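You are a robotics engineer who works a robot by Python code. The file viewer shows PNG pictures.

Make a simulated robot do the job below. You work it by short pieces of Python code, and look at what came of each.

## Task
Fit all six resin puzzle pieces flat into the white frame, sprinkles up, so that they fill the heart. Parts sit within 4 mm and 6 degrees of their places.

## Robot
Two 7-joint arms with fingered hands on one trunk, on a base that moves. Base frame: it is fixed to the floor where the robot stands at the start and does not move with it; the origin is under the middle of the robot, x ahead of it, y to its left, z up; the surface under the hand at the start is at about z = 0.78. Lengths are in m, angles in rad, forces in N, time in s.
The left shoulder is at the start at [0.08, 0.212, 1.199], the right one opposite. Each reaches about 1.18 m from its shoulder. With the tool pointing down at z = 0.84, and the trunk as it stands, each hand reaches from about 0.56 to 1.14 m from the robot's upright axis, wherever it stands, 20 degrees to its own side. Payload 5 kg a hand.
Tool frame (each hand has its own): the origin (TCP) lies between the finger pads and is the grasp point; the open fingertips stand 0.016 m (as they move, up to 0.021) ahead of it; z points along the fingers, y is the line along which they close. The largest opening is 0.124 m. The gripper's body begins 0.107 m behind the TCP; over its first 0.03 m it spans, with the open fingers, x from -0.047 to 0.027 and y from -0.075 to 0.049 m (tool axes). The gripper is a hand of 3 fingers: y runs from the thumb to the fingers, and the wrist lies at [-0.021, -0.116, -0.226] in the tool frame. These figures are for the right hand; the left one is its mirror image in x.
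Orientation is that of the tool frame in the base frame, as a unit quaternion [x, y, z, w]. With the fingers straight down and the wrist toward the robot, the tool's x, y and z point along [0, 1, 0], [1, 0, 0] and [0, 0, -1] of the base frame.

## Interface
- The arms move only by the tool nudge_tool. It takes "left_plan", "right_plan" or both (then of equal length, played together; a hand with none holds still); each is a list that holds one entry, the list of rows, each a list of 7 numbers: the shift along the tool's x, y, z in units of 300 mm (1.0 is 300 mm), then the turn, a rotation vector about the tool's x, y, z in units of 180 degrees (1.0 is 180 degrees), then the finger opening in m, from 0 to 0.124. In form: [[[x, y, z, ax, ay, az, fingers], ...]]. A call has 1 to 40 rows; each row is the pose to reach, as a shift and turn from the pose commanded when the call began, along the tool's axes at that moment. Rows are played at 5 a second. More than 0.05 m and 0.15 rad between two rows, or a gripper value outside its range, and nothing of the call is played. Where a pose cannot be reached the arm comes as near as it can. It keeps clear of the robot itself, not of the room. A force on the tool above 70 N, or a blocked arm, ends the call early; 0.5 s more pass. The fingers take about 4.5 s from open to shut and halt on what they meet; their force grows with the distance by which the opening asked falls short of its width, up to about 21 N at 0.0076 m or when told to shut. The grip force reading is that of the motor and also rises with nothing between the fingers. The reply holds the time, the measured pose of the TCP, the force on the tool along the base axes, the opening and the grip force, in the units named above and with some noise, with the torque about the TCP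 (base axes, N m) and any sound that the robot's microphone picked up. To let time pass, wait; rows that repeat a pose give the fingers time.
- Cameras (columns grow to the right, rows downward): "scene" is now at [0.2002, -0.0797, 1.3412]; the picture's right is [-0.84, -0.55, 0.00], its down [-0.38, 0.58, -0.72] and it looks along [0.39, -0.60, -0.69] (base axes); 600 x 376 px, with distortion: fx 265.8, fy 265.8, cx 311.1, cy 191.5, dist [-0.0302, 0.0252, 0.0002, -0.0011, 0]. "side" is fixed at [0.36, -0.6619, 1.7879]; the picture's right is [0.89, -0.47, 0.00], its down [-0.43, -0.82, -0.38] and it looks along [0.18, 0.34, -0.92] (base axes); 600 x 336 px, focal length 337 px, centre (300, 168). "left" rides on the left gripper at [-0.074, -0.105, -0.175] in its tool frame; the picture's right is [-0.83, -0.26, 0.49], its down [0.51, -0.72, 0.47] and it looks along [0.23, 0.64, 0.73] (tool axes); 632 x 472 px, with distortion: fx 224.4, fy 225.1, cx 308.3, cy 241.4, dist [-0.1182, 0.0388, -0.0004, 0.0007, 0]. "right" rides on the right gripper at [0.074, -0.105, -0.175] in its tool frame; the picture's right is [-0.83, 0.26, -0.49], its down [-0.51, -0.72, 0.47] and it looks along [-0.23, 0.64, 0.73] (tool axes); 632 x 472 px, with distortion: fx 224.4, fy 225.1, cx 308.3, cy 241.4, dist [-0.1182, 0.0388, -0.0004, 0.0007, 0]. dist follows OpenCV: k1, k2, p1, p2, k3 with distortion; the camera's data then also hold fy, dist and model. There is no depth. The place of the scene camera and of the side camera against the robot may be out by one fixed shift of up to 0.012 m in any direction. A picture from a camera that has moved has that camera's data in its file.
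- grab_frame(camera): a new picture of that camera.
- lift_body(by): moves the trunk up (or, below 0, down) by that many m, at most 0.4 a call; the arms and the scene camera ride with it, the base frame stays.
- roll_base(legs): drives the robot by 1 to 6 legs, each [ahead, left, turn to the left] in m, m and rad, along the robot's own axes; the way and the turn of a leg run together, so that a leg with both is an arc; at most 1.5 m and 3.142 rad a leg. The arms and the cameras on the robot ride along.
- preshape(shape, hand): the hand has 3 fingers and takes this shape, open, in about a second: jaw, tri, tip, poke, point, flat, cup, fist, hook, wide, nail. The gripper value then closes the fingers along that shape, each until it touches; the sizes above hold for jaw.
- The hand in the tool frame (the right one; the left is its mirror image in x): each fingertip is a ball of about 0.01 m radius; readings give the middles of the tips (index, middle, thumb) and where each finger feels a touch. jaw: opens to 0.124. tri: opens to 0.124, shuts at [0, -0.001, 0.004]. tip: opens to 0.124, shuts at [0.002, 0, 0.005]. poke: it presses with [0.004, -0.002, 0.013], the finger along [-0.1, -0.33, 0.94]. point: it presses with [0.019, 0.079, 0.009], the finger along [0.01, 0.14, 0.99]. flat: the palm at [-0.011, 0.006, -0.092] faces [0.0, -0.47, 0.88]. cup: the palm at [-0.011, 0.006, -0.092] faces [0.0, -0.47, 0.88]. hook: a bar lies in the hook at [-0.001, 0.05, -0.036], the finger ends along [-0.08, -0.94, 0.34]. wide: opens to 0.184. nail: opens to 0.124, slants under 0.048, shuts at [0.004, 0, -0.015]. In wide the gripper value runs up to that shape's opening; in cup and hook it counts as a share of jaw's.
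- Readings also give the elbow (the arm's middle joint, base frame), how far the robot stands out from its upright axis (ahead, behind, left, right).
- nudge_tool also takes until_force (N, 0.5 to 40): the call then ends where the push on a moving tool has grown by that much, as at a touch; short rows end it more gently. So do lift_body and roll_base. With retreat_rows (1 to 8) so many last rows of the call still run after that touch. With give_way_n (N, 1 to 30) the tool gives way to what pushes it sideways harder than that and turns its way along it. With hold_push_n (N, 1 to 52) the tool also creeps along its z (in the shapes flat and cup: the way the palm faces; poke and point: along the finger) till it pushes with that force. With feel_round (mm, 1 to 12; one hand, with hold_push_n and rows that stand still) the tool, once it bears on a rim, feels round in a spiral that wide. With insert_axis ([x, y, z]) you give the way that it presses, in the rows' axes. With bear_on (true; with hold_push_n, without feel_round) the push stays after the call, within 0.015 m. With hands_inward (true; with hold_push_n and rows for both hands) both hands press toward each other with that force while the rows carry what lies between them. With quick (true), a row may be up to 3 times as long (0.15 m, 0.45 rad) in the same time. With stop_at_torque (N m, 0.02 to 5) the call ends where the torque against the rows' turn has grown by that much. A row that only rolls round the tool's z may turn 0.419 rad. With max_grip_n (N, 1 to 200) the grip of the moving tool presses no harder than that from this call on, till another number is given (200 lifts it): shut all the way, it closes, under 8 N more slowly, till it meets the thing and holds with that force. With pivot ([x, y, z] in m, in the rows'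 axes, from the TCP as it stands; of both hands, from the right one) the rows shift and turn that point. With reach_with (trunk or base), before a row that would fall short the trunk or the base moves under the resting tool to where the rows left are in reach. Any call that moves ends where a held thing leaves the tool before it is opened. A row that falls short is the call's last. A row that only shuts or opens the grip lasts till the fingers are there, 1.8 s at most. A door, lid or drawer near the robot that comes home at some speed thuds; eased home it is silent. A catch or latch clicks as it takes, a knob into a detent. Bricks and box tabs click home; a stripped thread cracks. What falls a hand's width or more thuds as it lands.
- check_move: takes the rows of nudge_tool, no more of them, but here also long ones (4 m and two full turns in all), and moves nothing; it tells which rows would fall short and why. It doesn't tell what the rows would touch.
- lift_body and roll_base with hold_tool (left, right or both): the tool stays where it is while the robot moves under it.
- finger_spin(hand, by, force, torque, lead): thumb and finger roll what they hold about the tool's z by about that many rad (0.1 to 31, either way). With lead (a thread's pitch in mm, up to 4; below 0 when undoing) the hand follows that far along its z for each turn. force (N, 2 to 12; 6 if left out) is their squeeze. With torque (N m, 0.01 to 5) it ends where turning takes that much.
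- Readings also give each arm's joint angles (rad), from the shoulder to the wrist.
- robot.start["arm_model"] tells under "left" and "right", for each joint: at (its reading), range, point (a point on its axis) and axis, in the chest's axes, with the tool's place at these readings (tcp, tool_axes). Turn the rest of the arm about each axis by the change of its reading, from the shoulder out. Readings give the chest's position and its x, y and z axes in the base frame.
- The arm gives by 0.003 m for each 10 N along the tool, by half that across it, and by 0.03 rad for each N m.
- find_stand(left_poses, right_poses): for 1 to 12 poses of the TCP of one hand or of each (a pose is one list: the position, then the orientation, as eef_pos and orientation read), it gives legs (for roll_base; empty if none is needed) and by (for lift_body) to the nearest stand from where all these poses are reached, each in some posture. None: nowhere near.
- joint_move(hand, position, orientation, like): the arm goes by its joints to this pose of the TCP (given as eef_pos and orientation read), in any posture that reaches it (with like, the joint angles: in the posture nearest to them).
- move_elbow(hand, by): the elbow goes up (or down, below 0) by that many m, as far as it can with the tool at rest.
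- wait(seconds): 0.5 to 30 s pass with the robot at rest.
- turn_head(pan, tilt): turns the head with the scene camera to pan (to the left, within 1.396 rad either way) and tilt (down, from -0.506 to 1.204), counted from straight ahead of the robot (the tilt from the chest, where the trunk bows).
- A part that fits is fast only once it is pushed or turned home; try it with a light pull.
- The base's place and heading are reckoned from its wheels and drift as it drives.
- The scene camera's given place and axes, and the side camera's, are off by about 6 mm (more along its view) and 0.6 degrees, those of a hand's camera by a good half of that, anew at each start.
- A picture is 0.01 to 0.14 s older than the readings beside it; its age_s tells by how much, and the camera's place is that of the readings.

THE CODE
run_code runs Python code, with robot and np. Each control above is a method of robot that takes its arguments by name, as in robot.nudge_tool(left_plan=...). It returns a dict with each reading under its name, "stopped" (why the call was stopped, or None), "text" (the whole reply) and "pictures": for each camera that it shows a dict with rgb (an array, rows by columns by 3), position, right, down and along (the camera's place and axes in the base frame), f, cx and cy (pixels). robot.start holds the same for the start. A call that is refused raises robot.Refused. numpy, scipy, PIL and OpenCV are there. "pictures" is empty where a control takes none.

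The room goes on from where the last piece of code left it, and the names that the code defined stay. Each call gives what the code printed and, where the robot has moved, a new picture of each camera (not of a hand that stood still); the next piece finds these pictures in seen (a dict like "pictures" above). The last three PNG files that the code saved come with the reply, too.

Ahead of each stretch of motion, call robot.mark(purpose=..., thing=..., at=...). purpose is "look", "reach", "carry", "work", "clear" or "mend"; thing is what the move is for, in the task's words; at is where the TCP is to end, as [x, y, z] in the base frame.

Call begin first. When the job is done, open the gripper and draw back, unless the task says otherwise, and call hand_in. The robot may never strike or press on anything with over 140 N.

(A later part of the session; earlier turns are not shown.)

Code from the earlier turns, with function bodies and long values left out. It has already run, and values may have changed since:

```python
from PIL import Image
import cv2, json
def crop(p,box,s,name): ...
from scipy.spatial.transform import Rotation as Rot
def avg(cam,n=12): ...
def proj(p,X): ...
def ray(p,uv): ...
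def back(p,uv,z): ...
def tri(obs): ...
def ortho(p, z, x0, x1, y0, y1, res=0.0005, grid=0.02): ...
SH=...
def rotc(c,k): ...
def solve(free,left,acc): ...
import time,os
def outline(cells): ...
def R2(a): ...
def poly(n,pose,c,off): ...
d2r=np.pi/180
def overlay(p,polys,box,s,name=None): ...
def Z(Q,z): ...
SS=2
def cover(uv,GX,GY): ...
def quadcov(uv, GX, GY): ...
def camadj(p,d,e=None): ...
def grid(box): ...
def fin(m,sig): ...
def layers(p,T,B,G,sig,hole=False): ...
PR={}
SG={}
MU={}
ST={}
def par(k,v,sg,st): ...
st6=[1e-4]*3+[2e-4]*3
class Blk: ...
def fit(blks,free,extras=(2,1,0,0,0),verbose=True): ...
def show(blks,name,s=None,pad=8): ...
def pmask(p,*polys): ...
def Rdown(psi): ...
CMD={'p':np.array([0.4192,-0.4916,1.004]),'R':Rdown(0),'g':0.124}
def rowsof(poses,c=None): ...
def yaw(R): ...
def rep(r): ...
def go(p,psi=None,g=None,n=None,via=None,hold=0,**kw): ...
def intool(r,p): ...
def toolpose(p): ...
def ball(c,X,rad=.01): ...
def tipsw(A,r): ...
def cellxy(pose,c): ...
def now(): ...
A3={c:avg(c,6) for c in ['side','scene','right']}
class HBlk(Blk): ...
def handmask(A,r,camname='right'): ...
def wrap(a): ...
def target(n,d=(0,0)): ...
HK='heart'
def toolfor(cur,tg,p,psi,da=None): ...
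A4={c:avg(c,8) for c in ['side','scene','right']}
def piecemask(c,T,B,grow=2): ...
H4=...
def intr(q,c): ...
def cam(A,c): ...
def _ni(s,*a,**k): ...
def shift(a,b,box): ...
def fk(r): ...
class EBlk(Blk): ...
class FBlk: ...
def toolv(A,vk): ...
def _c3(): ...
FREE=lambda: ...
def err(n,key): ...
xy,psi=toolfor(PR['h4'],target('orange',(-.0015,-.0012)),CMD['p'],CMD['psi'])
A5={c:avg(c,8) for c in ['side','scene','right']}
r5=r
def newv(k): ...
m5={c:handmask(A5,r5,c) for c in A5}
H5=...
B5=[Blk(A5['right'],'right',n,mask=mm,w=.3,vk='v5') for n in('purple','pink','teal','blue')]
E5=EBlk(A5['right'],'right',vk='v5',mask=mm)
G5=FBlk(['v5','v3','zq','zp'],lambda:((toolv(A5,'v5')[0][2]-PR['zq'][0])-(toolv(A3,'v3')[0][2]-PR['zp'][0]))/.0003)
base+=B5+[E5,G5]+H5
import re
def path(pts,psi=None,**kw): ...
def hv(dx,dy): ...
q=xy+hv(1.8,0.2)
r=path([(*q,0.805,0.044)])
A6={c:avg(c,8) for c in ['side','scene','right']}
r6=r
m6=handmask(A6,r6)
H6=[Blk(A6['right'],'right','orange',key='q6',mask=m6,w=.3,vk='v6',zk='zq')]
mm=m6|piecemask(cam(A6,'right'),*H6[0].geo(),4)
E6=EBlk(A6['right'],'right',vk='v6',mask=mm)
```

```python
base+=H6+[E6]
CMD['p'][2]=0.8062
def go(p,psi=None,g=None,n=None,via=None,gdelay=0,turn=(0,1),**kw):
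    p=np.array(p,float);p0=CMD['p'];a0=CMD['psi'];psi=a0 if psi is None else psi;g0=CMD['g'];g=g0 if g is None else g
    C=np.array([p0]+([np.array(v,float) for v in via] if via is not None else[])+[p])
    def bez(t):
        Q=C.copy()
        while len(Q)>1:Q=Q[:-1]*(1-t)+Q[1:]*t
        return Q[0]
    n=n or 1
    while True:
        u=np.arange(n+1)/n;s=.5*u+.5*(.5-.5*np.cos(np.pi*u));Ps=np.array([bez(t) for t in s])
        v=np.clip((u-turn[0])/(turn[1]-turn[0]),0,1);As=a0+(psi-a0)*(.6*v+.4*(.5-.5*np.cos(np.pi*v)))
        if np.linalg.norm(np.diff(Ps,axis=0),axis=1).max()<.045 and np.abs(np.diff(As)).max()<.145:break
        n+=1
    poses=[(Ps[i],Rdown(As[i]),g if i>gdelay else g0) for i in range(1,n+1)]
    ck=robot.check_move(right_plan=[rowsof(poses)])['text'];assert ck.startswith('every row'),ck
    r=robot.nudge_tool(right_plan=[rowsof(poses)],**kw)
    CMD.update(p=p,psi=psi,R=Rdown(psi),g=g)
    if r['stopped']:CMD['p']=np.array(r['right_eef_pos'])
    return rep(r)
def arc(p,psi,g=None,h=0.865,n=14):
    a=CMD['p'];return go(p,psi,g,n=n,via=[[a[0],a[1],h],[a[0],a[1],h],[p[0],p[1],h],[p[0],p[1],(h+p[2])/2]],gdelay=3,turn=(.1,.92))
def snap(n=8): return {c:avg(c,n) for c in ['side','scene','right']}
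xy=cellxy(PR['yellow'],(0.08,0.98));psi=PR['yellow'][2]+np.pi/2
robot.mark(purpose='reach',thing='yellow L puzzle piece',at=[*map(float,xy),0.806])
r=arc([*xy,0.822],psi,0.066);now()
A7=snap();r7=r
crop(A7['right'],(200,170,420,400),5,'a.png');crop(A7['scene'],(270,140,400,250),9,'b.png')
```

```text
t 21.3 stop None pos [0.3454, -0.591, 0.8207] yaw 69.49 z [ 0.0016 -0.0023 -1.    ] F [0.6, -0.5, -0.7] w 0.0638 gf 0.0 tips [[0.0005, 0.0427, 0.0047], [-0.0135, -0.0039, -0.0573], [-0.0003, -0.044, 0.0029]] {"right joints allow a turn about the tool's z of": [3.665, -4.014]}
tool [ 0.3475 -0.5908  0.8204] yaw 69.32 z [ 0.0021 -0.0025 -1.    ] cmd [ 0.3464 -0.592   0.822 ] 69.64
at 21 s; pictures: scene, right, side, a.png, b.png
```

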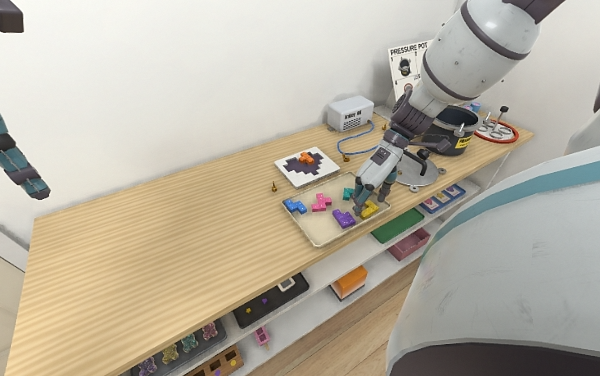

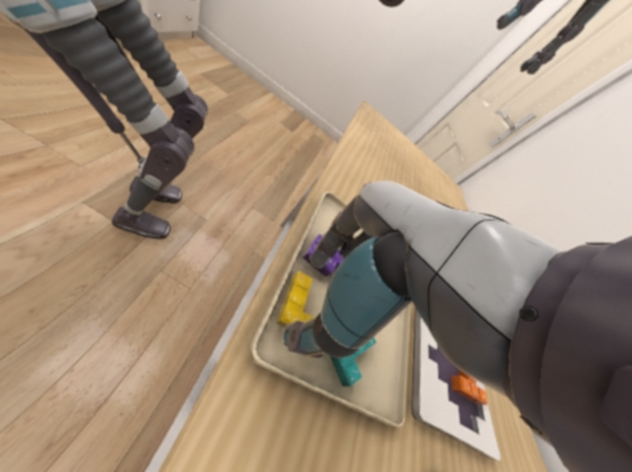

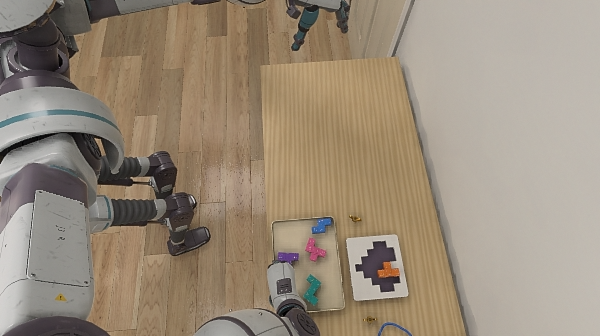

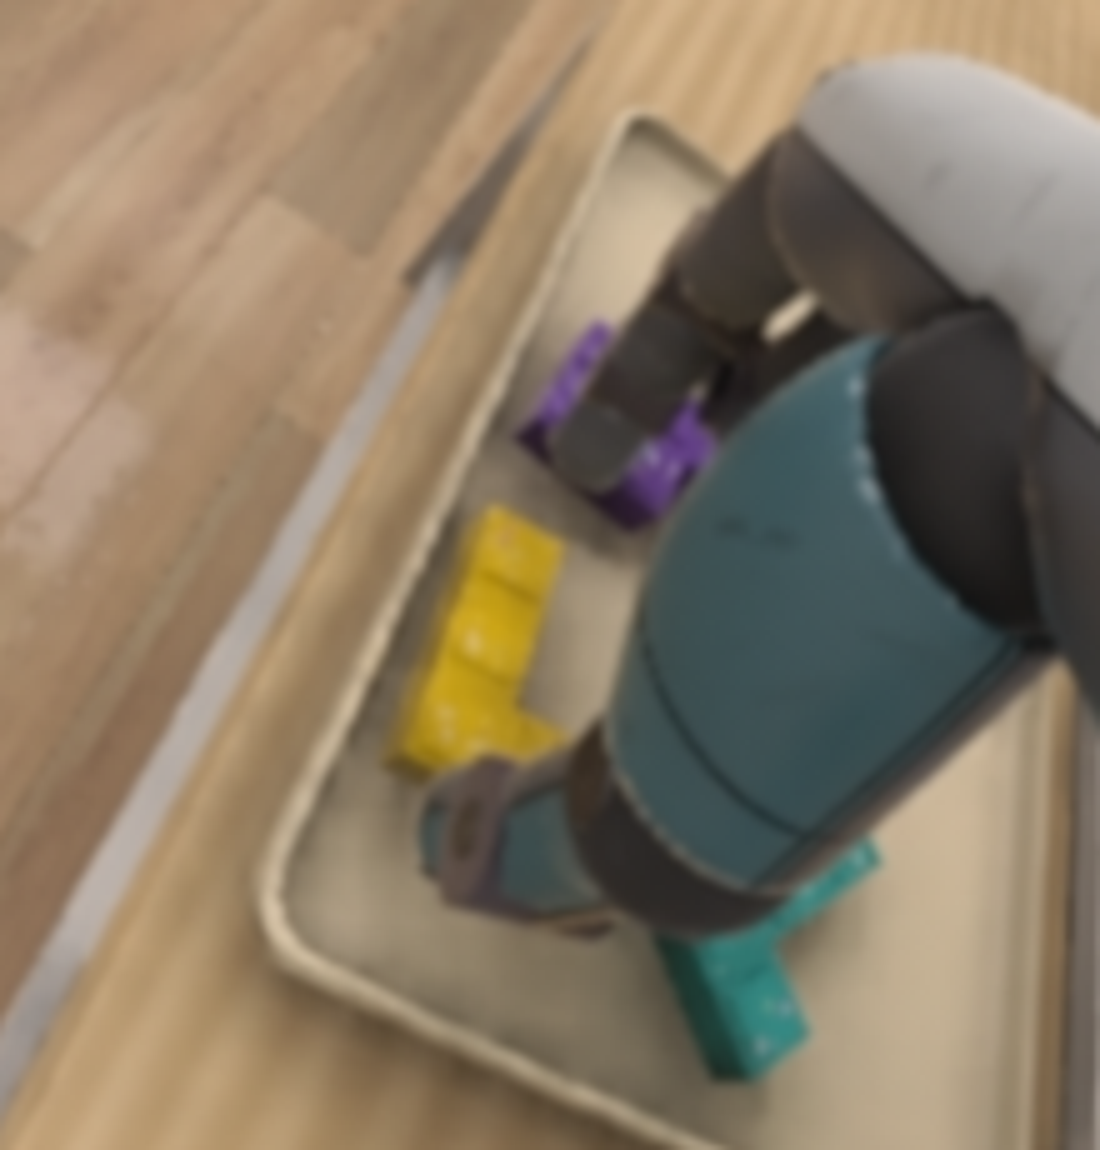

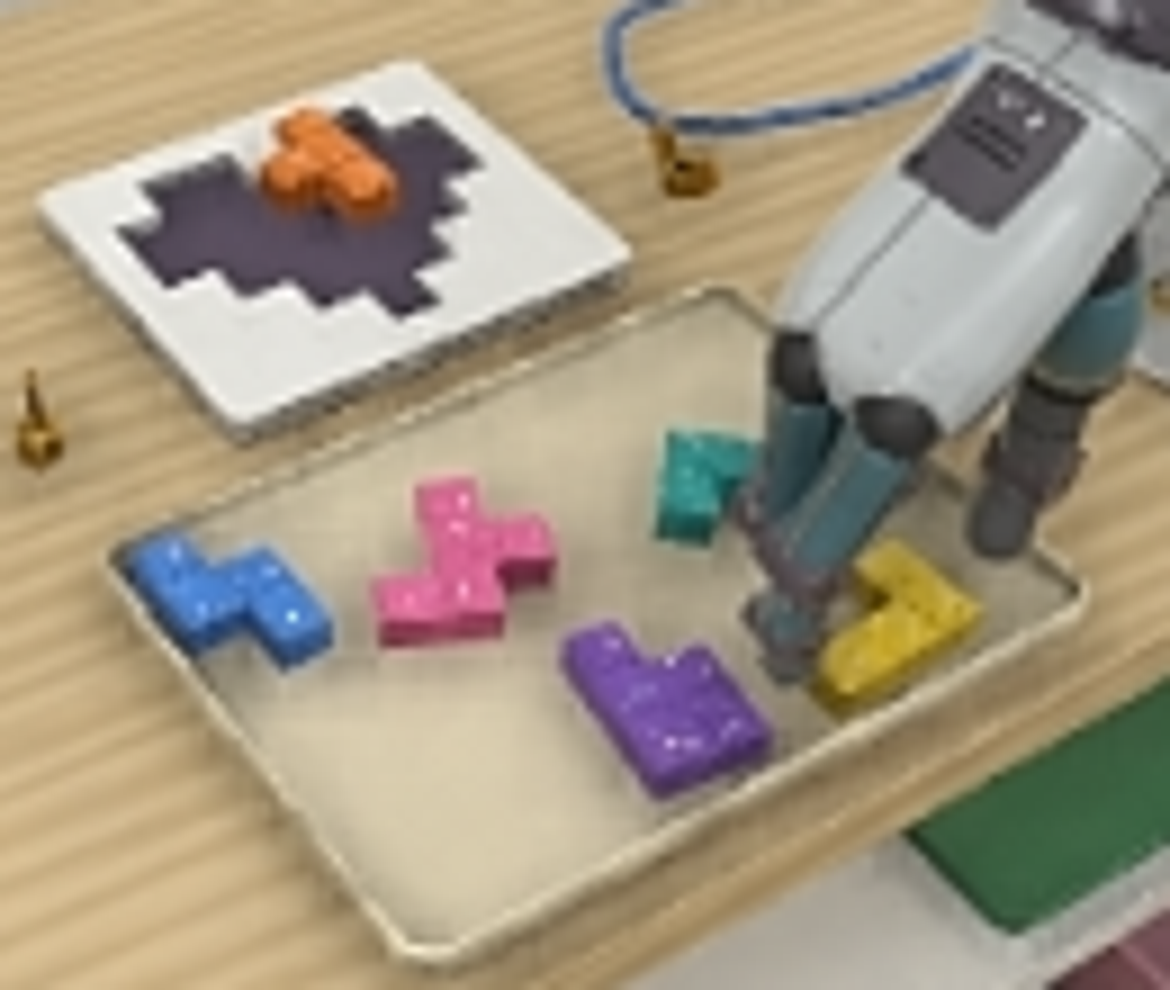

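```python
class MBlk:
    """several pieces in the frame, with occlusion; items: (name,key)"""
    def __init__(s,p,cam,items,vk=None,mask=None,w=.3,only=None):
        s.p=p;s.cam=cam;s.vk=vk;s.mask=mask;s.w0=w;s.hk=HK;s.n='multi';s.only=only
        s.sub=[(HBlk if len(PR[k])>3 else Blk)(p,cam,n,key=k,vk=vk,zk='zq') for n,k in items]
        s.keys=['c_'+cam,'s_'+cam,'poff','zq','zf',s.hk]+[k for n,k in items]+([vk] if vk else[])
    camera=Blk.camera
    def lay(s):
        c=s.camera();G=s.G;geo=[b.geo() for b in s.sub];acc=np.zeros(G[0].shape,np.float32);L=np.zeros((5*len(geo)+2,)+acc.shape,np.float32)
        zq,zf=PR['zq'][0],PR['zf'][0]
        def put(i,m):
            m=np.minimum(m,1-acc);acc[:]+=m;L[i]+=m
        def sides(z1,z0,who):
            F=[]
            for o in who:
                T,B=geo[o];at=lambda z:T+(B-T)*np.clip((T[:,2:]-z)/(T[:,2:]-B[:,2:]),0,1);U,D=at(z1),at(z0)
                if np.abs(U-D).max()<1e-6:continue
                t,b=proj(c,U),proj(c,D);e0=T[1]-T[0];up=T[0]-B[0];e1=np.cross(up/np.linalg.norm(up),e0)
                for i in range(len(T)):
                    j=(i+1)%len(T);e=T[j]-T[i];v=c['position']-(T[i]+T[j])/2
                    if np.cross(e,up)@v>0:F.append((np.linalg.norm(v),5*o+1+int(round(np.arctan2(e@e1,e@e0)/(np.pi/2)))%4,np.array([t[i],t[j],b[j],b[i]])))
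            for _,k,q in sorted(F,key=lambda f:f[0]):put(k,quadcov(q,*G))
        hi=[o for o in range(len(geo)) if geo[o][0][:,2].mean()>zq+5e-4];al=range(len(geo))
        for o in hi:put(5*o,cover(proj(c,geo[o][0]),*G))
        sides(9,zq,hi)
        for o in al:
            if o not in hi:put(5*o,cover(proj(c,geo[o][0]),*G))
        sides(zq,zf,al);put(-2,1-cover(proj(c,Z(poly('heart',PR[s.hk],PR['cell'][0],PR['hoff'][0]),zf)),*G));sides(zf,0,al);L[-1]=1-acc
        sg=np.hypot(PR['s_'+s.cam][0],s.extra);z=np.zeros((acc.shape[0]//SS,acc.shape[1]//SS),np.float32)
        return np.stack([fin(m,sg) if m.any() else z for m in L],-1)
    def prep(s,extra=0):
        s.extra=extra;c=s.camera();uv=proj(c,np.vstack([np.vstack(b.geo()) for b in s.sub if not s.only or b.n in s.only]));H,W=s.p['rgb'].shape[:2];m=int(7+3*extra)
        s.box=b=(max(0,int(uv[:,0].min())-m),max(0,int(uv[:,1].min())-m),min(W,int(uv[:,0].max())+m+1),min(H,int(uv[:,1].max())+m+1))
        for u in s.sub:u.box=b
        s.G=grid(b);I=s.p['rgbf'].astype(np.float32)
        if extra:I=cv2.GaussianBlur(I,(0,0),extra)
        I=I[b[1]:b[3],b[0]:b[2]];L=s.lay();k=cv2.getStructuringElement(cv2.MORPH_ELLIPSE,(int(2*round(2.4+1.5*extra+(s.cam=='right'))+1),)*2);band=np.zeros(I.shape[:2],bool)
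        for o,u in enumerate(s.sub):
            if not s.only or u.n in s.only:band|=(cv2.dilate((L[...,5*o:5*o+5].sum(-1)>.5).astype(np.uint8),k)>0)&~(cv2.erode((L[...,5*o]>.5).astype(np.uint8),k)>0)
        s.sel=band if s.mask is None else band&~s.mask[b[1]:b[3],b[0]:b[2]]
        V=np.linalg.svd(np.array([WHITE[s.cam]],float))[2];s.Pm=(V*np.array([[.25],[1],[1]])).T;s.I=I;s.L=L
        s.Y=I[s.sel]@s.Pm;s.w=np.ones(len(s.Y));A=L[s.sel];s.sc=9
        for _ in range(4 if len(A) else 0):
            e=np.linalg.norm(s.fitc(A),axis=1);s.sc=max(2.5*np.median(e),4);s.w=1/np.sqrt(1+(e/s.sc)**2)
    def fitc(s,A):
        Aw=A*s.w[:,None];n=A.shape[1];Rg=np.zeros((4*len(s.sub),n))
        for o in range(len(s.sub)):
            for k in range(4):Rg[4*o+k,5*o]=-.6;Rg[4*o+k,5*o+1+k]=1
        s.C=np.linalg.solve(Aw.T@Aw+Rg.T@Rg+1e-4*np.eye(n),Aw.T@(s.Y*s.w[:,None]));return s.Y-A@s.C
    res=Blk.res
def white(A,c):
    u=np.round(proj(cam(A,c),np.array([*cellxy(PR['heart'],(0,2.5)),PR['zf'][0]]))).astype(int);return A[c]['rgbf'][u[1]-2:u[1]+3,u[0]-2:u[0]+3].mean((0,1))
WHITE={'right':white(A6,'right'),'scene':white(A7,'scene'),'side':white(A7,'side')};PR['dp'][:]=.006
def inhand(A,vk,n,key,zk):
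    p,R=toolv(A,vk);q=PR[key];z=q[3] if len(q)>3 else PR[zk][0]
    return np.r_[R.T@(np.array([*cellxy(q,np.mean(SH[n],0)),z])-p)*1e3,wrap(q[2]-yaw(R))/d2r]
newv('v7');m7=handmask(A7,r7)
B7=[Blk(A7['right'],'right',n,mask=m7,w=.3,vk='v7') for n in('yellow','teal')]
M7=[MBlk(A7[c],c,[('orange','q6')],w=.2,**(dict(vk='v7',mask=m7) if c=='right' else {})) for c in A7]
E7=EBlk(A7['right'],'right',vk='v7',mask=cv2.dilate(m7.astype(np.uint8),np.ones((9,9)))>0)
E7.mask|=piecemask(cam(A7,'right'),*M7[2].sub[0].geo(),4)|pmask(A7['right'],[(405,300),(440,358),(480,388),(515,405),(520,300)])
fit(B7,['v7'],(2,1,0),False)
base+=B7+[E7,M7[2]]
t=time.time();fit(base,[k for k in FREE() if k!='h4'],(1,0,0,0),False);print(time.time()-t)
for k in('c_right','poff','hoff','zp','zf','zq','heart','yellow','v3','v4','v5','v6','v7'):print(k,np.round(PR[k],5))
err('orange','q6')
for M in M7:
    par('tmp',PR['q6'],[.01,.01,.2],ST['orange']);m=MBlk(M.p,M.cam,[('orange','tmp')],vk=M.vk,mask=M.mask);fit([m],['tmp'],(1,0,0,0),False);print(M.cam,end=' ');err('orange','tmp')
print(inhand(A3,'v3','orange','orange3','zp'),inhand(A5,'v5','orange','q5','zq'))
print(toolv(A7,'v7')[0],CMD['p'],cellxy(PR['yellow'],(0.08,1)))
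show(B7,'a.png');show([E7]+M7[2].sub,'b.png')
```

```text
16.086439847946167
c_right [-0.00006 -0.0026  -0.0044   0.00189  0.00006 -0.00697]
poff [-0.00066]
hoff [-0.00006]
zp [0.79906]
zf [0.79393]
zq [0.79979]
heart [ 0.56157 -0.64911 -0.41497]
yellow [ 0.3382  -0.60997 -0.35394]
v3 [ 0.00138  0.0007  -0.00029  0.00136  0.00048  0.00139]
v4 [-0.00004  0.0009   0.00046 -0.00067 -0.0017  -0.00157]
v5 [-0.00076  0.00071  0.00076 -0.001   -0.00105 -0.00098]
v6 [ 0.00067 -0.00074 -0.0003  -0.00126  0.00024  0.00002]
v7 [ 0.00017  0.00028  0.00062  0.00183  0.00148 -0.00042]
orange off in heart axes mm [ 0.59 -0.  ] deg 0.29 
side orange off in heart axes mm [ 0.91 -0.43] deg 0.02 
scene orange off in heart axes mm [ 1.89 -2.12] deg -0.44 
right orange off in heart axes mm [ 0.7  -1.14] deg 0.54 
[ 1.93404346 -4.74836729  5.94533538  0.63776234] [ 2.07364617 -4.98966244  5.90152296 -0.29873625]
[ 0.34740202 -0.59027999  0.82104167] [ 0.34642266 -0.5919776   0.822     ] [ 0.34662673 -0.59177791]
at 21 s; pictures: a.png, b.png
```

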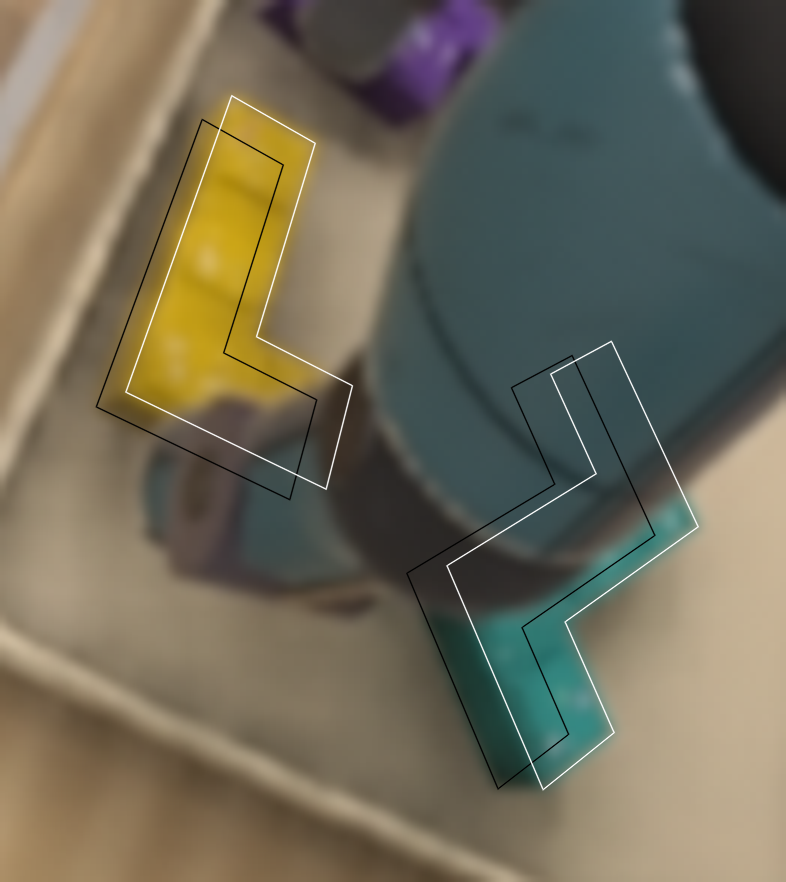

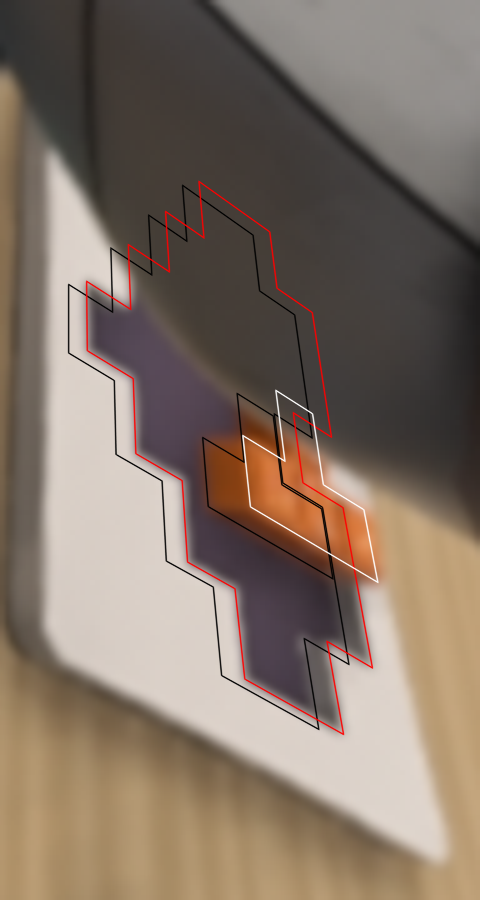

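```python
def descend_grip(A,vk,xy,dz=.0065,grip=6,psi=None):
    p,_=toolv(A,vk);q=CMD['p']+np.array([*xy,PR['zp'][0]+dz])-p;z0=CMD['p'][2];g=CMD['g']
    r=path([(q[0],q[1],z0+(q[2]-z0)*f,g) for f in(.2,.5,.75,.92,1)],psi,until_force=2.5)
    if r['stopped']:return r
    return path([(*q,0.0)],max_grip_n=grip)
r=descend_grip(A7,'v7',cellxy(PR['yellow'],(0.08,1)));now()
A8=snap();r8=r
newv('v8');m8=handmask(A8,r8);par('g8',PR['yellow'],[.01,.01,.2],ST['orange'])
B8=[Blk(A8['right'],'right','yellow',key='g8',mask=m8,w=.3,vk='v8'),Blk(A8['right'],'right','teal',mask=m8,w=.3,vk='v8')]
E8=EBlk(A8['right'],'right',vk='v8',mask=E7.mask|piecemask(cam(A8,'right'),*M7[2].sub[0].geo(),4))
fit(B8+[E8],['v8','g8'],(2,1,0,0,0));print(inhand(A8,'v8','yellow','g8','zp'),toolv(A8,'v8')[0]-CMD['p'])
show(B8,'a.png');crop(A8['scene'],(330,175,400,235),14,'b.png')
```

```text
t 22.6 stop None pos [0.3464, -0.5935, 0.8055] yaw 69.49 z [-0.0004 -0.002  -1.    ] F [0.2, -0.2, -0.1] w 0.0638 gf 0.1 tips [[0.0005, 0.0427, 0.0047], [-0.0135, -0.0039, -0.0573], [-0.0003, -0.044, 0.0029]] {"right joints allow a turn about the tool's z of": [3.665, -3.84]}
t 23.9 stop None pos [0.3464, -0.5933, 0.8057] yaw 69.49 z [ 0.0016 -0.0023 -1.    ] F [0.6, -0.2, 1.2] w 0.0541 gf 6.6 tips [[-0.0006, 0.0359, 0.0045], [-0.0122, -0.005, -0.0646], [-0.0004, -0.0376, 0.0033]] {'left_mean force': [-0.14, -0.15, -0.05], 'right_mean force': [0.24, 0.04, 0.03], 'right_touch': [[-0.0005, 0.0287, 0.0073], None, [-0.0003, -0.0302, 0.0071]], "right joints allow a turn about the tool's z of": [3.665, -3.84]}
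tool [ 0.3474 -0.593   0.8062] yaw 69.39 z [ 0.0011 -0.0009 -1.    ] cmd [ 0.3456 -0.5935  0.8065] 69.64
v8 [-0.0002  0.0001  0.0001  0.0004  0.0006  0.0001] +- [0.0003 0.0004 0.0006 0.0016 0.0012 0.0009]
g8 [ 0.3375 -0.6121 -0.3433] +- [0.0003 0.0005 0.0059]
scale [5.5, 5.6, 0.4]
[ -2.55413166  -6.27549004   7.16508776 -89.06160106] [ 0.00141217  0.00059567 -0.00029716]
at 24 s; pictures: scene, right, side, a.png, b.png
```

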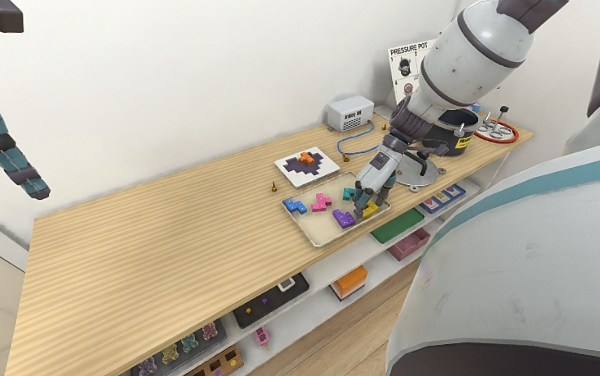

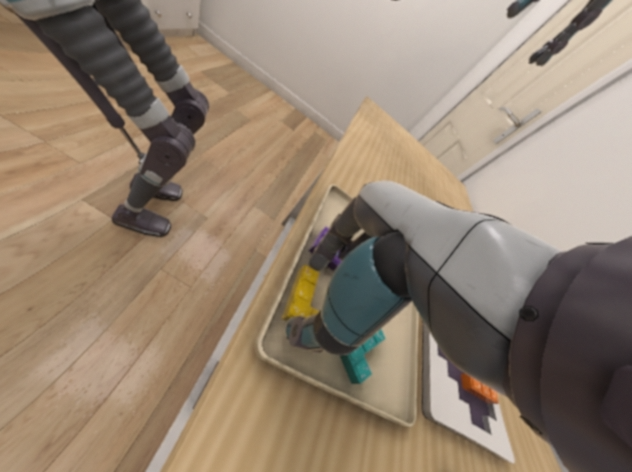

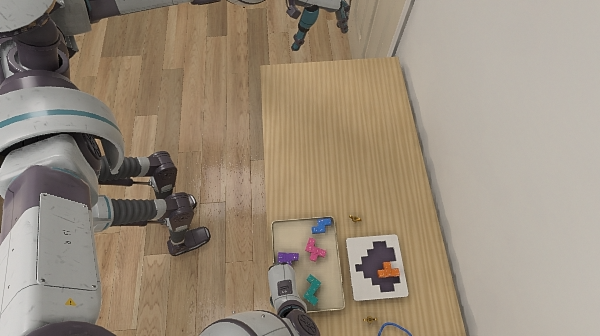

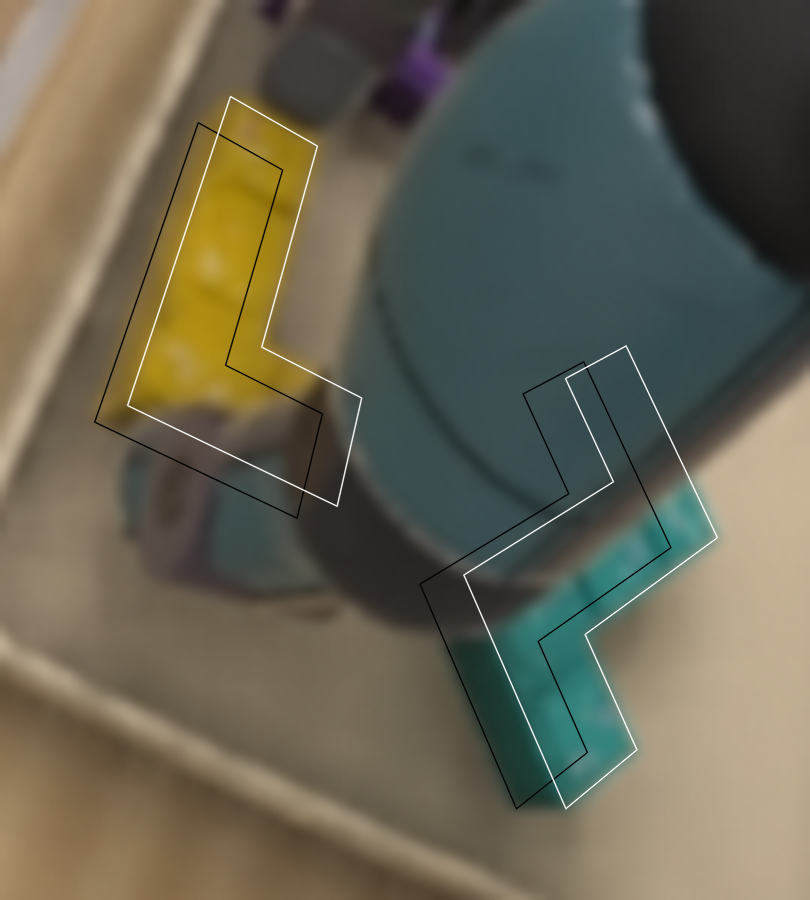

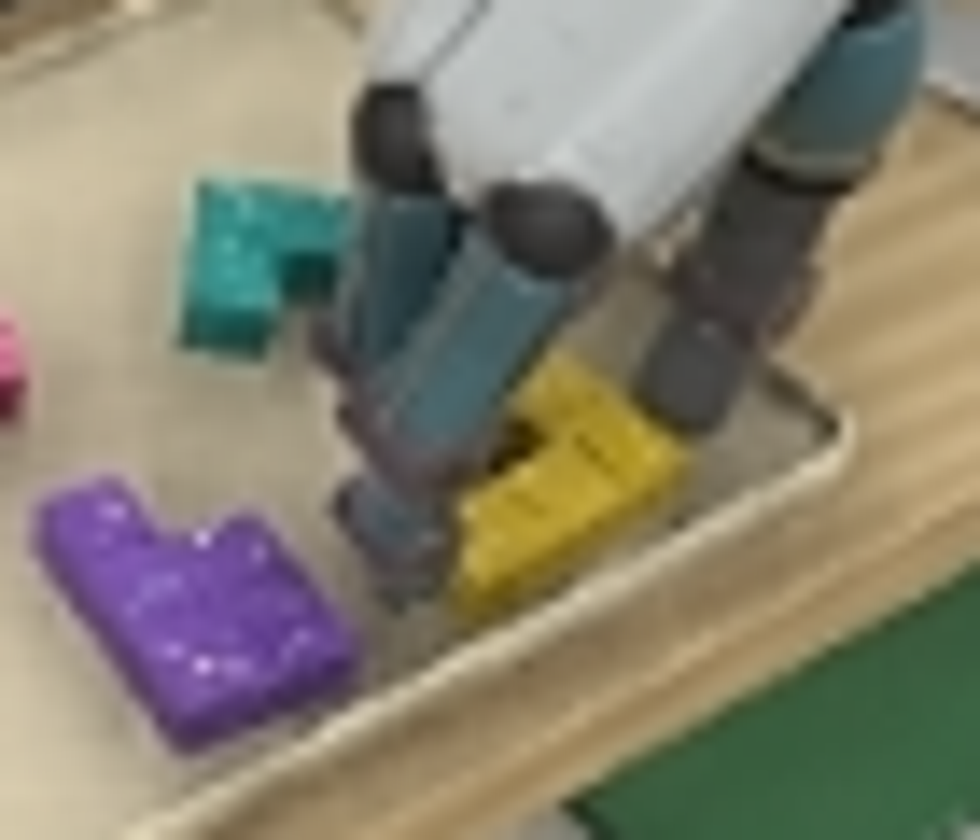

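```python
base+=B8
p8,R8=toolv(A8,'v8');xy,psi=toolfor(PR['g8'],target('yellow',(.0005,.0002)),p8,CMD['psi'])
robot.mark(purpose='carry',thing='yellow L puzzle piece',at=[*map(float,xy),0.809])
p0=CMD['p'].copy()
r=path([(p0[0],p0[1],p0[2]+d,0.) for d in(.003,.010,.020,.028)])
A9=snap(6);r9=r
Image.fromarray(np.hstack([overlay(A['right'],[],(270,250,335,335),10) for A in(A8,A9)])).save('a.png')
crop(A9['scene'],(330,170,400,230),14,'b.png')
```

```text
t 25.1 stop stopped in row 4 (right hand): the held thing left the tool; the commanded pose is now the measured one pos [0.3442, -0.5932, 0.8335] yaw 69.49 z [ 0.0013 -0.0043 -1.    ] F [0.5, 0.7, 0.2] w 0.0377 gf 0.1 tips [[0.0015, 0.0281, 0.0049], [-0.0118, -0.0059, -0.0599], [0.0001, -0.0301, 0.0031]] {"right joints allow a turn about the tool's z of": [3.665, -6.283], 'stopped in row 4 (right hand)': 'the held thing left the tool; the commanded pose is now the measured one'}
at 26 s; pictures: scene, right, side, a.png, b.png
```

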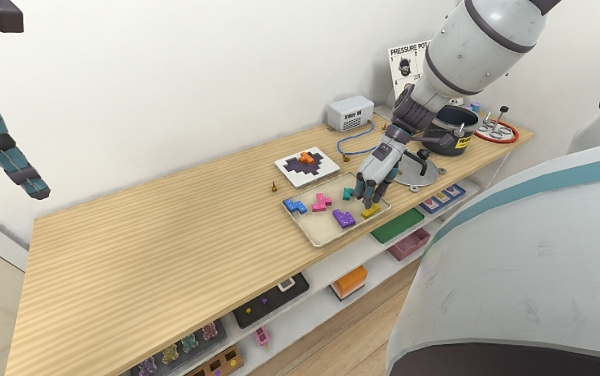

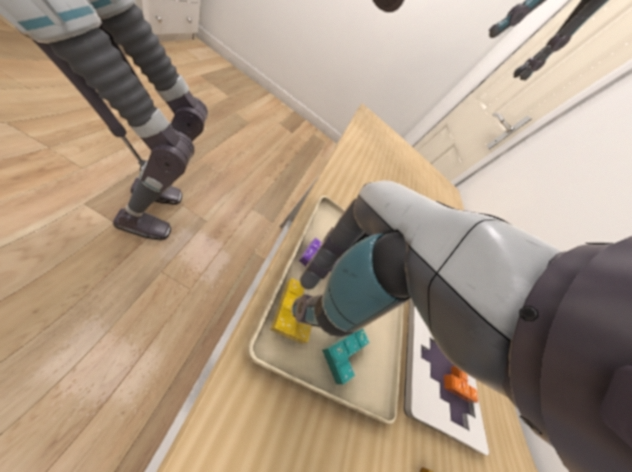

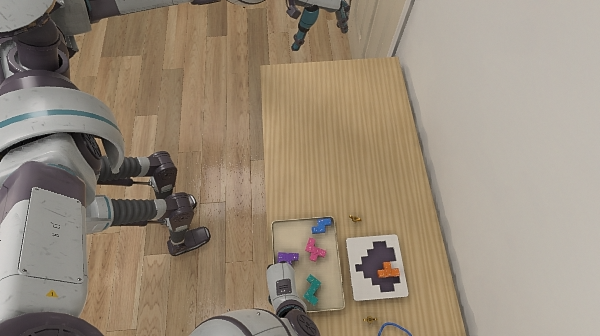

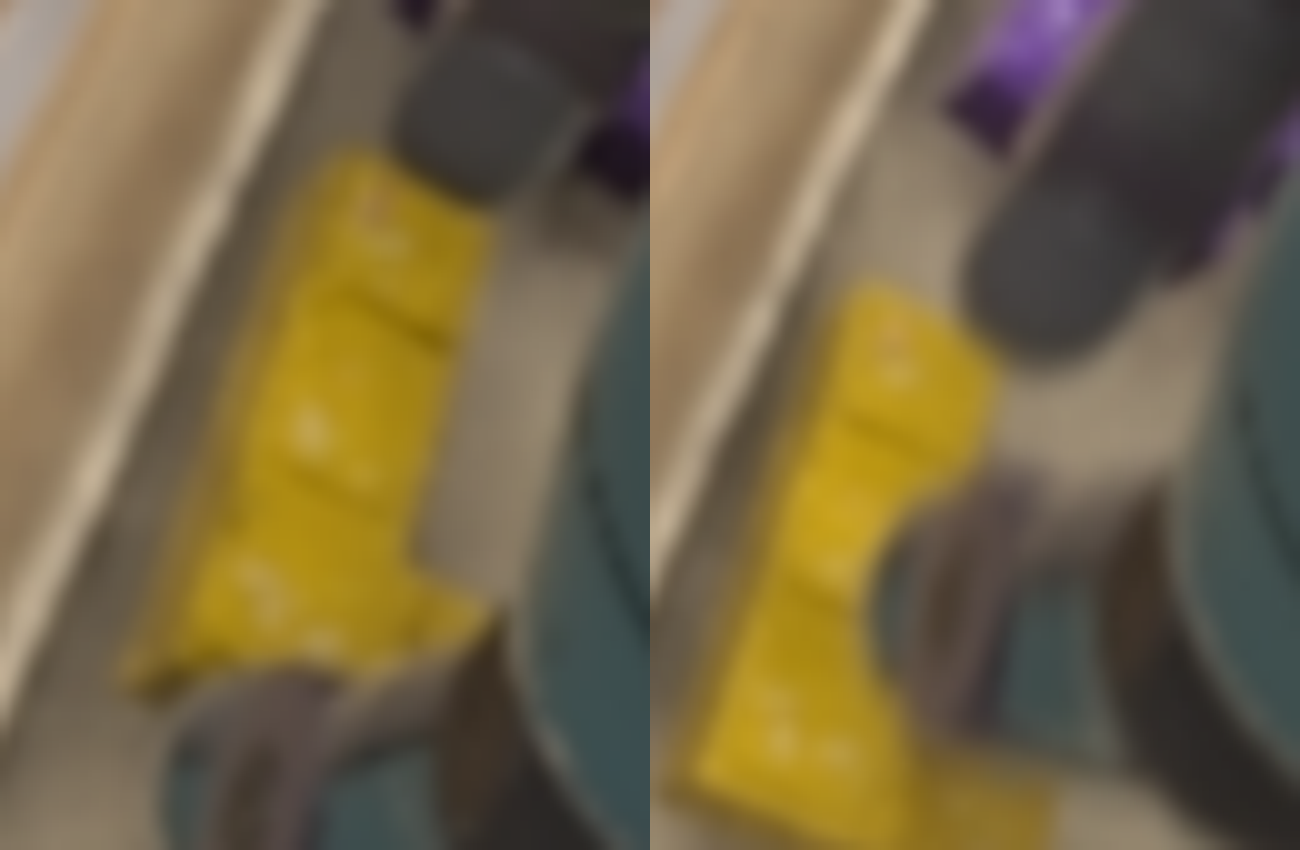

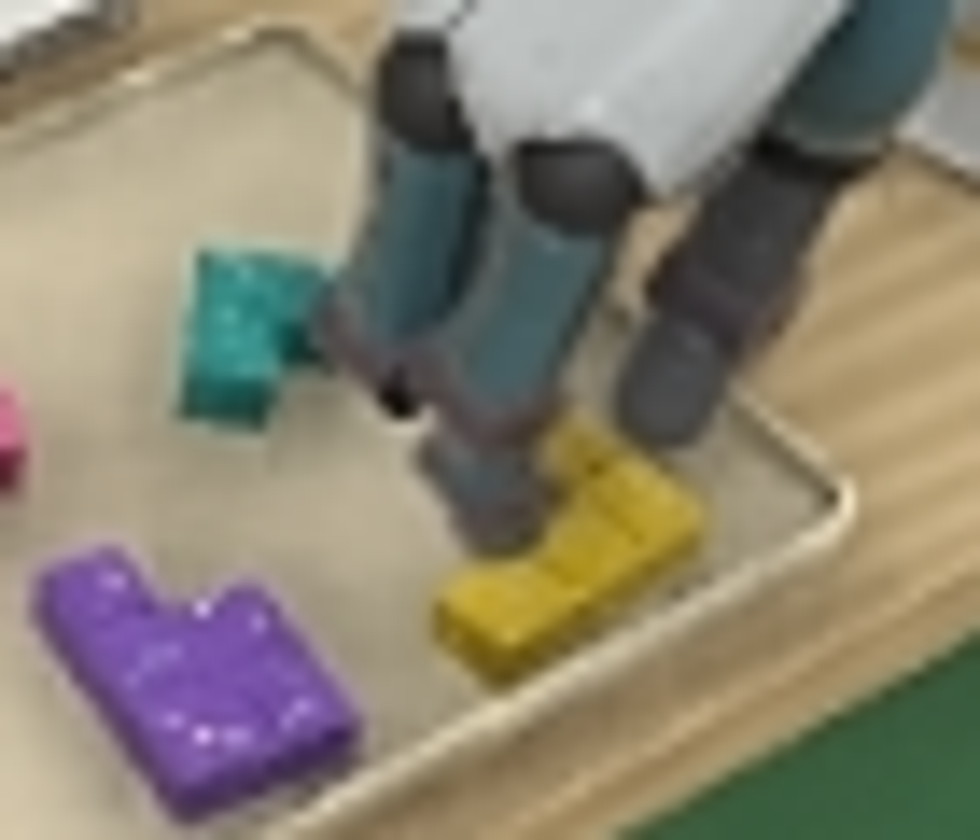

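```python
ck=robot.check_move(right_plan=[[[0,0,0,0,0,0,.066]]]);print(ck['text'])
newv('v9');par('g9',PR['g8'],[.01,.01,.2],ST['orange'])
rr=dict(r9);rr['right_fingertips']=[[0.0015,0.016,0.005],[0,0,0],[0,-0.018,0.003]]
m9=handmask(A9,rr)
B9=[Blk(A9['right'],'right','yellow',key='g9',mask=m9,w=.3,vk='v9'),Blk(A9['right'],'right','teal',mask=m9,w=.3,vk='v9')]
E9=EBlk(A9['right'],'right',vk='v9',mask=E7.mask|piecemask(cam(A9,'right'),*M7[2].sub[0].geo(),4))
fit(B9+[E9],['v9','g9'],(2,1,0,0,0));print(toolv(A9,'v9')[0],CMD['p'],yaw(toolv(A9,'v9')[1])/d2r)
show(B9,'a.png')
```

```text
every row is in reach
right fingertips at the last pose, as now bent (base frame): [[0.345, -0.583, 0.827], [0.355, -0.601, 0.89], [0.339, -0.607, 0.829]]
v9 [ 0.0002  0.0008  0.0001  0.0013 -0.0003  0.0012] +- [0.0003 0.0004 0.0006 0.0015 0.0012 0.0008]
g9 [ 0.3349 -0.616  -0.3257] +- [0.0003 0.0004 0.0067]
scale [7.3, 4.5, 0.3]
[ 0.34591552 -0.59210166  0.8334902 ] [ 0.34562435 -0.59315548  0.8334588 ] 69.35832777707952
at 26 s; pictures: scene, right, side, a.png
```

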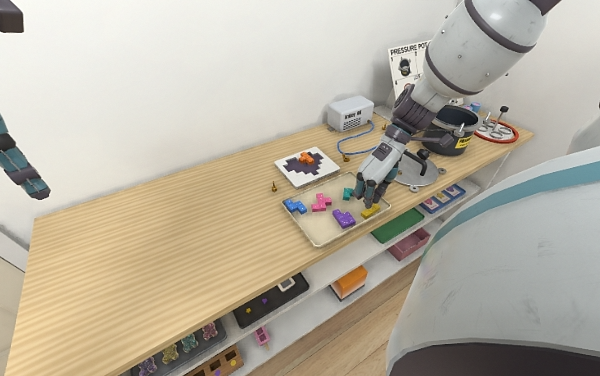

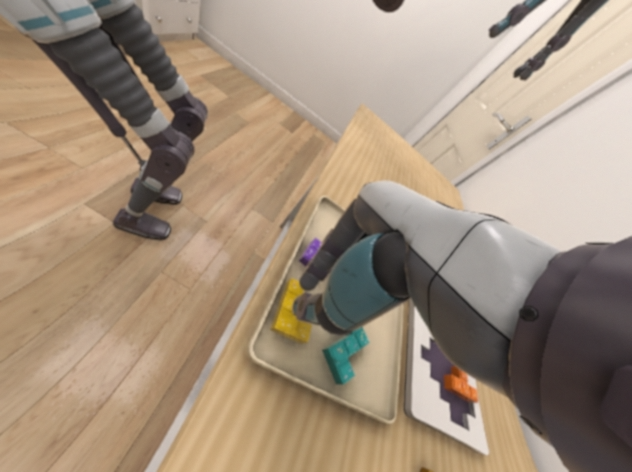

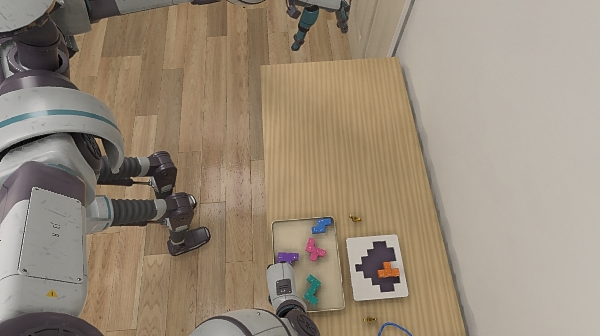

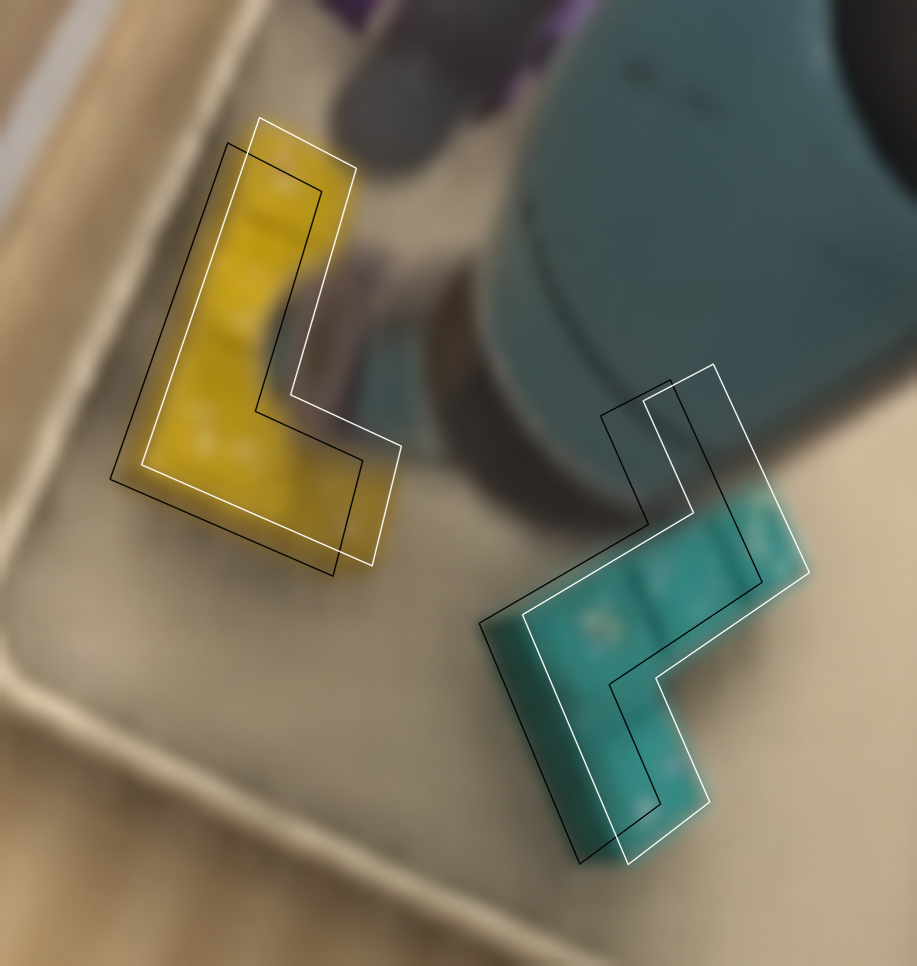

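```python
p9,R9=toolv(A9,'v9')
CMD['p']=p9.copy();CMD['R']=Rot.from_quat(r9['right_orientation']).as_matrix();CMD['psi']=yaw(CMD['R'])
xy=cellxy(PR['g9'],(0.08,1.03));psi=PR['g9'][2]+np.pi/2
robot.mark(purpose='mend',thing='yellow L puzzle piece',at=[*map(float,xy),0.804])
r=go([*xy,0.818],psi,0.068,n=11)
def view(tag,r,pieces,frame=None):
    A=snap();vk=newv('v'+tag);m=handmask(A,r);A.update(vk=vk,r=r,m=m,cmd=CMD['p'].copy(),psi=CMD['psi'])
    A['B']=[Blk(A['right'],'right',n,key=k,mask=m,w=.3,vk=vk) for n,k in pieces];return A
A10=view('10',r,[('yellow','g9'),('teal','teal')])
fit(A10['B'],['v10'],(2,1,0,0));print(toolv(A10,'v10')[0]-CMD['p'])
if r['right_width']>.064:
    r=descend_grip(A10,'v10',xy,dz=.0045,grip=6)
    par('g11',PR['g9'],[.01,.01,.2],ST['orange'])
    A11=view('11',r,[('yellow','g11'),('teal','teal')])
    E11=EBlk(A11['right'],'right',vk='v11',mask=E7.mask|piecemask(cam(A11,'right'),*M7[2].sub[0].geo(),4))
    fit(A11['B']+[E11],['v11','g11'],(2,1,0,0,0));print(inhand(A11,'v11','yellow','g11','zp'),toolv(A11,'v11')[0]-CMD['p'])
    show(A11['B'],'a.png');crop(A11['scene'],(330,175,400,235),14,'b.png')
```

```text
t 28.7 stop None pos [0.3405, -0.5985, 0.817] yaw 70.89 z [ 0.0016 -0.0023 -1.    ] F [0.2, -0.3, -0.6] w 0.0656 gf 0.1 tips [[0.0003, 0.0433, 0.0054], [-0.0127, -0.0041, -0.0569], [0.001, -0.0441, 0.003]] {"right joints allow a turn about the tool's z of": [3.665, -3.84]}
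v10 [-0.0009  0.0006  0.001   0.0004 -0.0009  0.0001] +- [0.0004 0.0005 0.0005 0.0017 0.0016 0.0015]
scale [4.9, 6.6]
[-0.00200731  0.00014169  0.00077136]
t 30.1 stop None pos [0.3439, -0.5986, 0.8031] yaw 71.36 z [-0.0003 -0.002  -1.    ] F [-0.1, 0.2, 0.1] w 0.0656 gf 0.1 tips [[0.0003, 0.0433, 0.0054], [-0.0127, -0.0041, -0.0569], [0.001, -0.0441, 0.003]] {"right joints allow a turn about the tool's z of": [3.665, -3.84]}
t 31.4 stop None pos [0.3439, -0.5985, 0.8031] yaw 71.36 z [-0.0003 -0.002  -1.    ] F [-0.4, 0.2, 0.3] w 0.0553 gf 5.8 tips [[0.0001, 0.0383, 0.0046], [-0.0134, -0.0042, -0.0625], [-0.0012, -0.0375, 0.0032]] {'left_mean force': [-0.03, 0.13, 0.13], 'right_mean force': [-0.22, 0.09, 0.01], 'right_touch': [[-0.0006, 0.0309, 0.0053], None, [-0.0001, -0.0288, 0.0039]], "right joints allow a turn about the tool's z of": [3.665, -3.84]}
v11 [ 0.0005  0.0002  0.0002  0.0003 -0.0007  0.0001] +- [0.0003 0.0004 0.0006 0.0016 0.0011 0.0008]
g11 [ 0.3357 -0.6156 -0.3248] +- [0.0002 0.0004 0.0045]
scale [4.0, 4.9, 0.3]
[ -2.14070141  -4.68859757   3.54004625 -90.02560078] [-0.00030357 -0.00074795 -0.00018528]
at 31 s; pictures: scene, right, side, a.png, b.png
```

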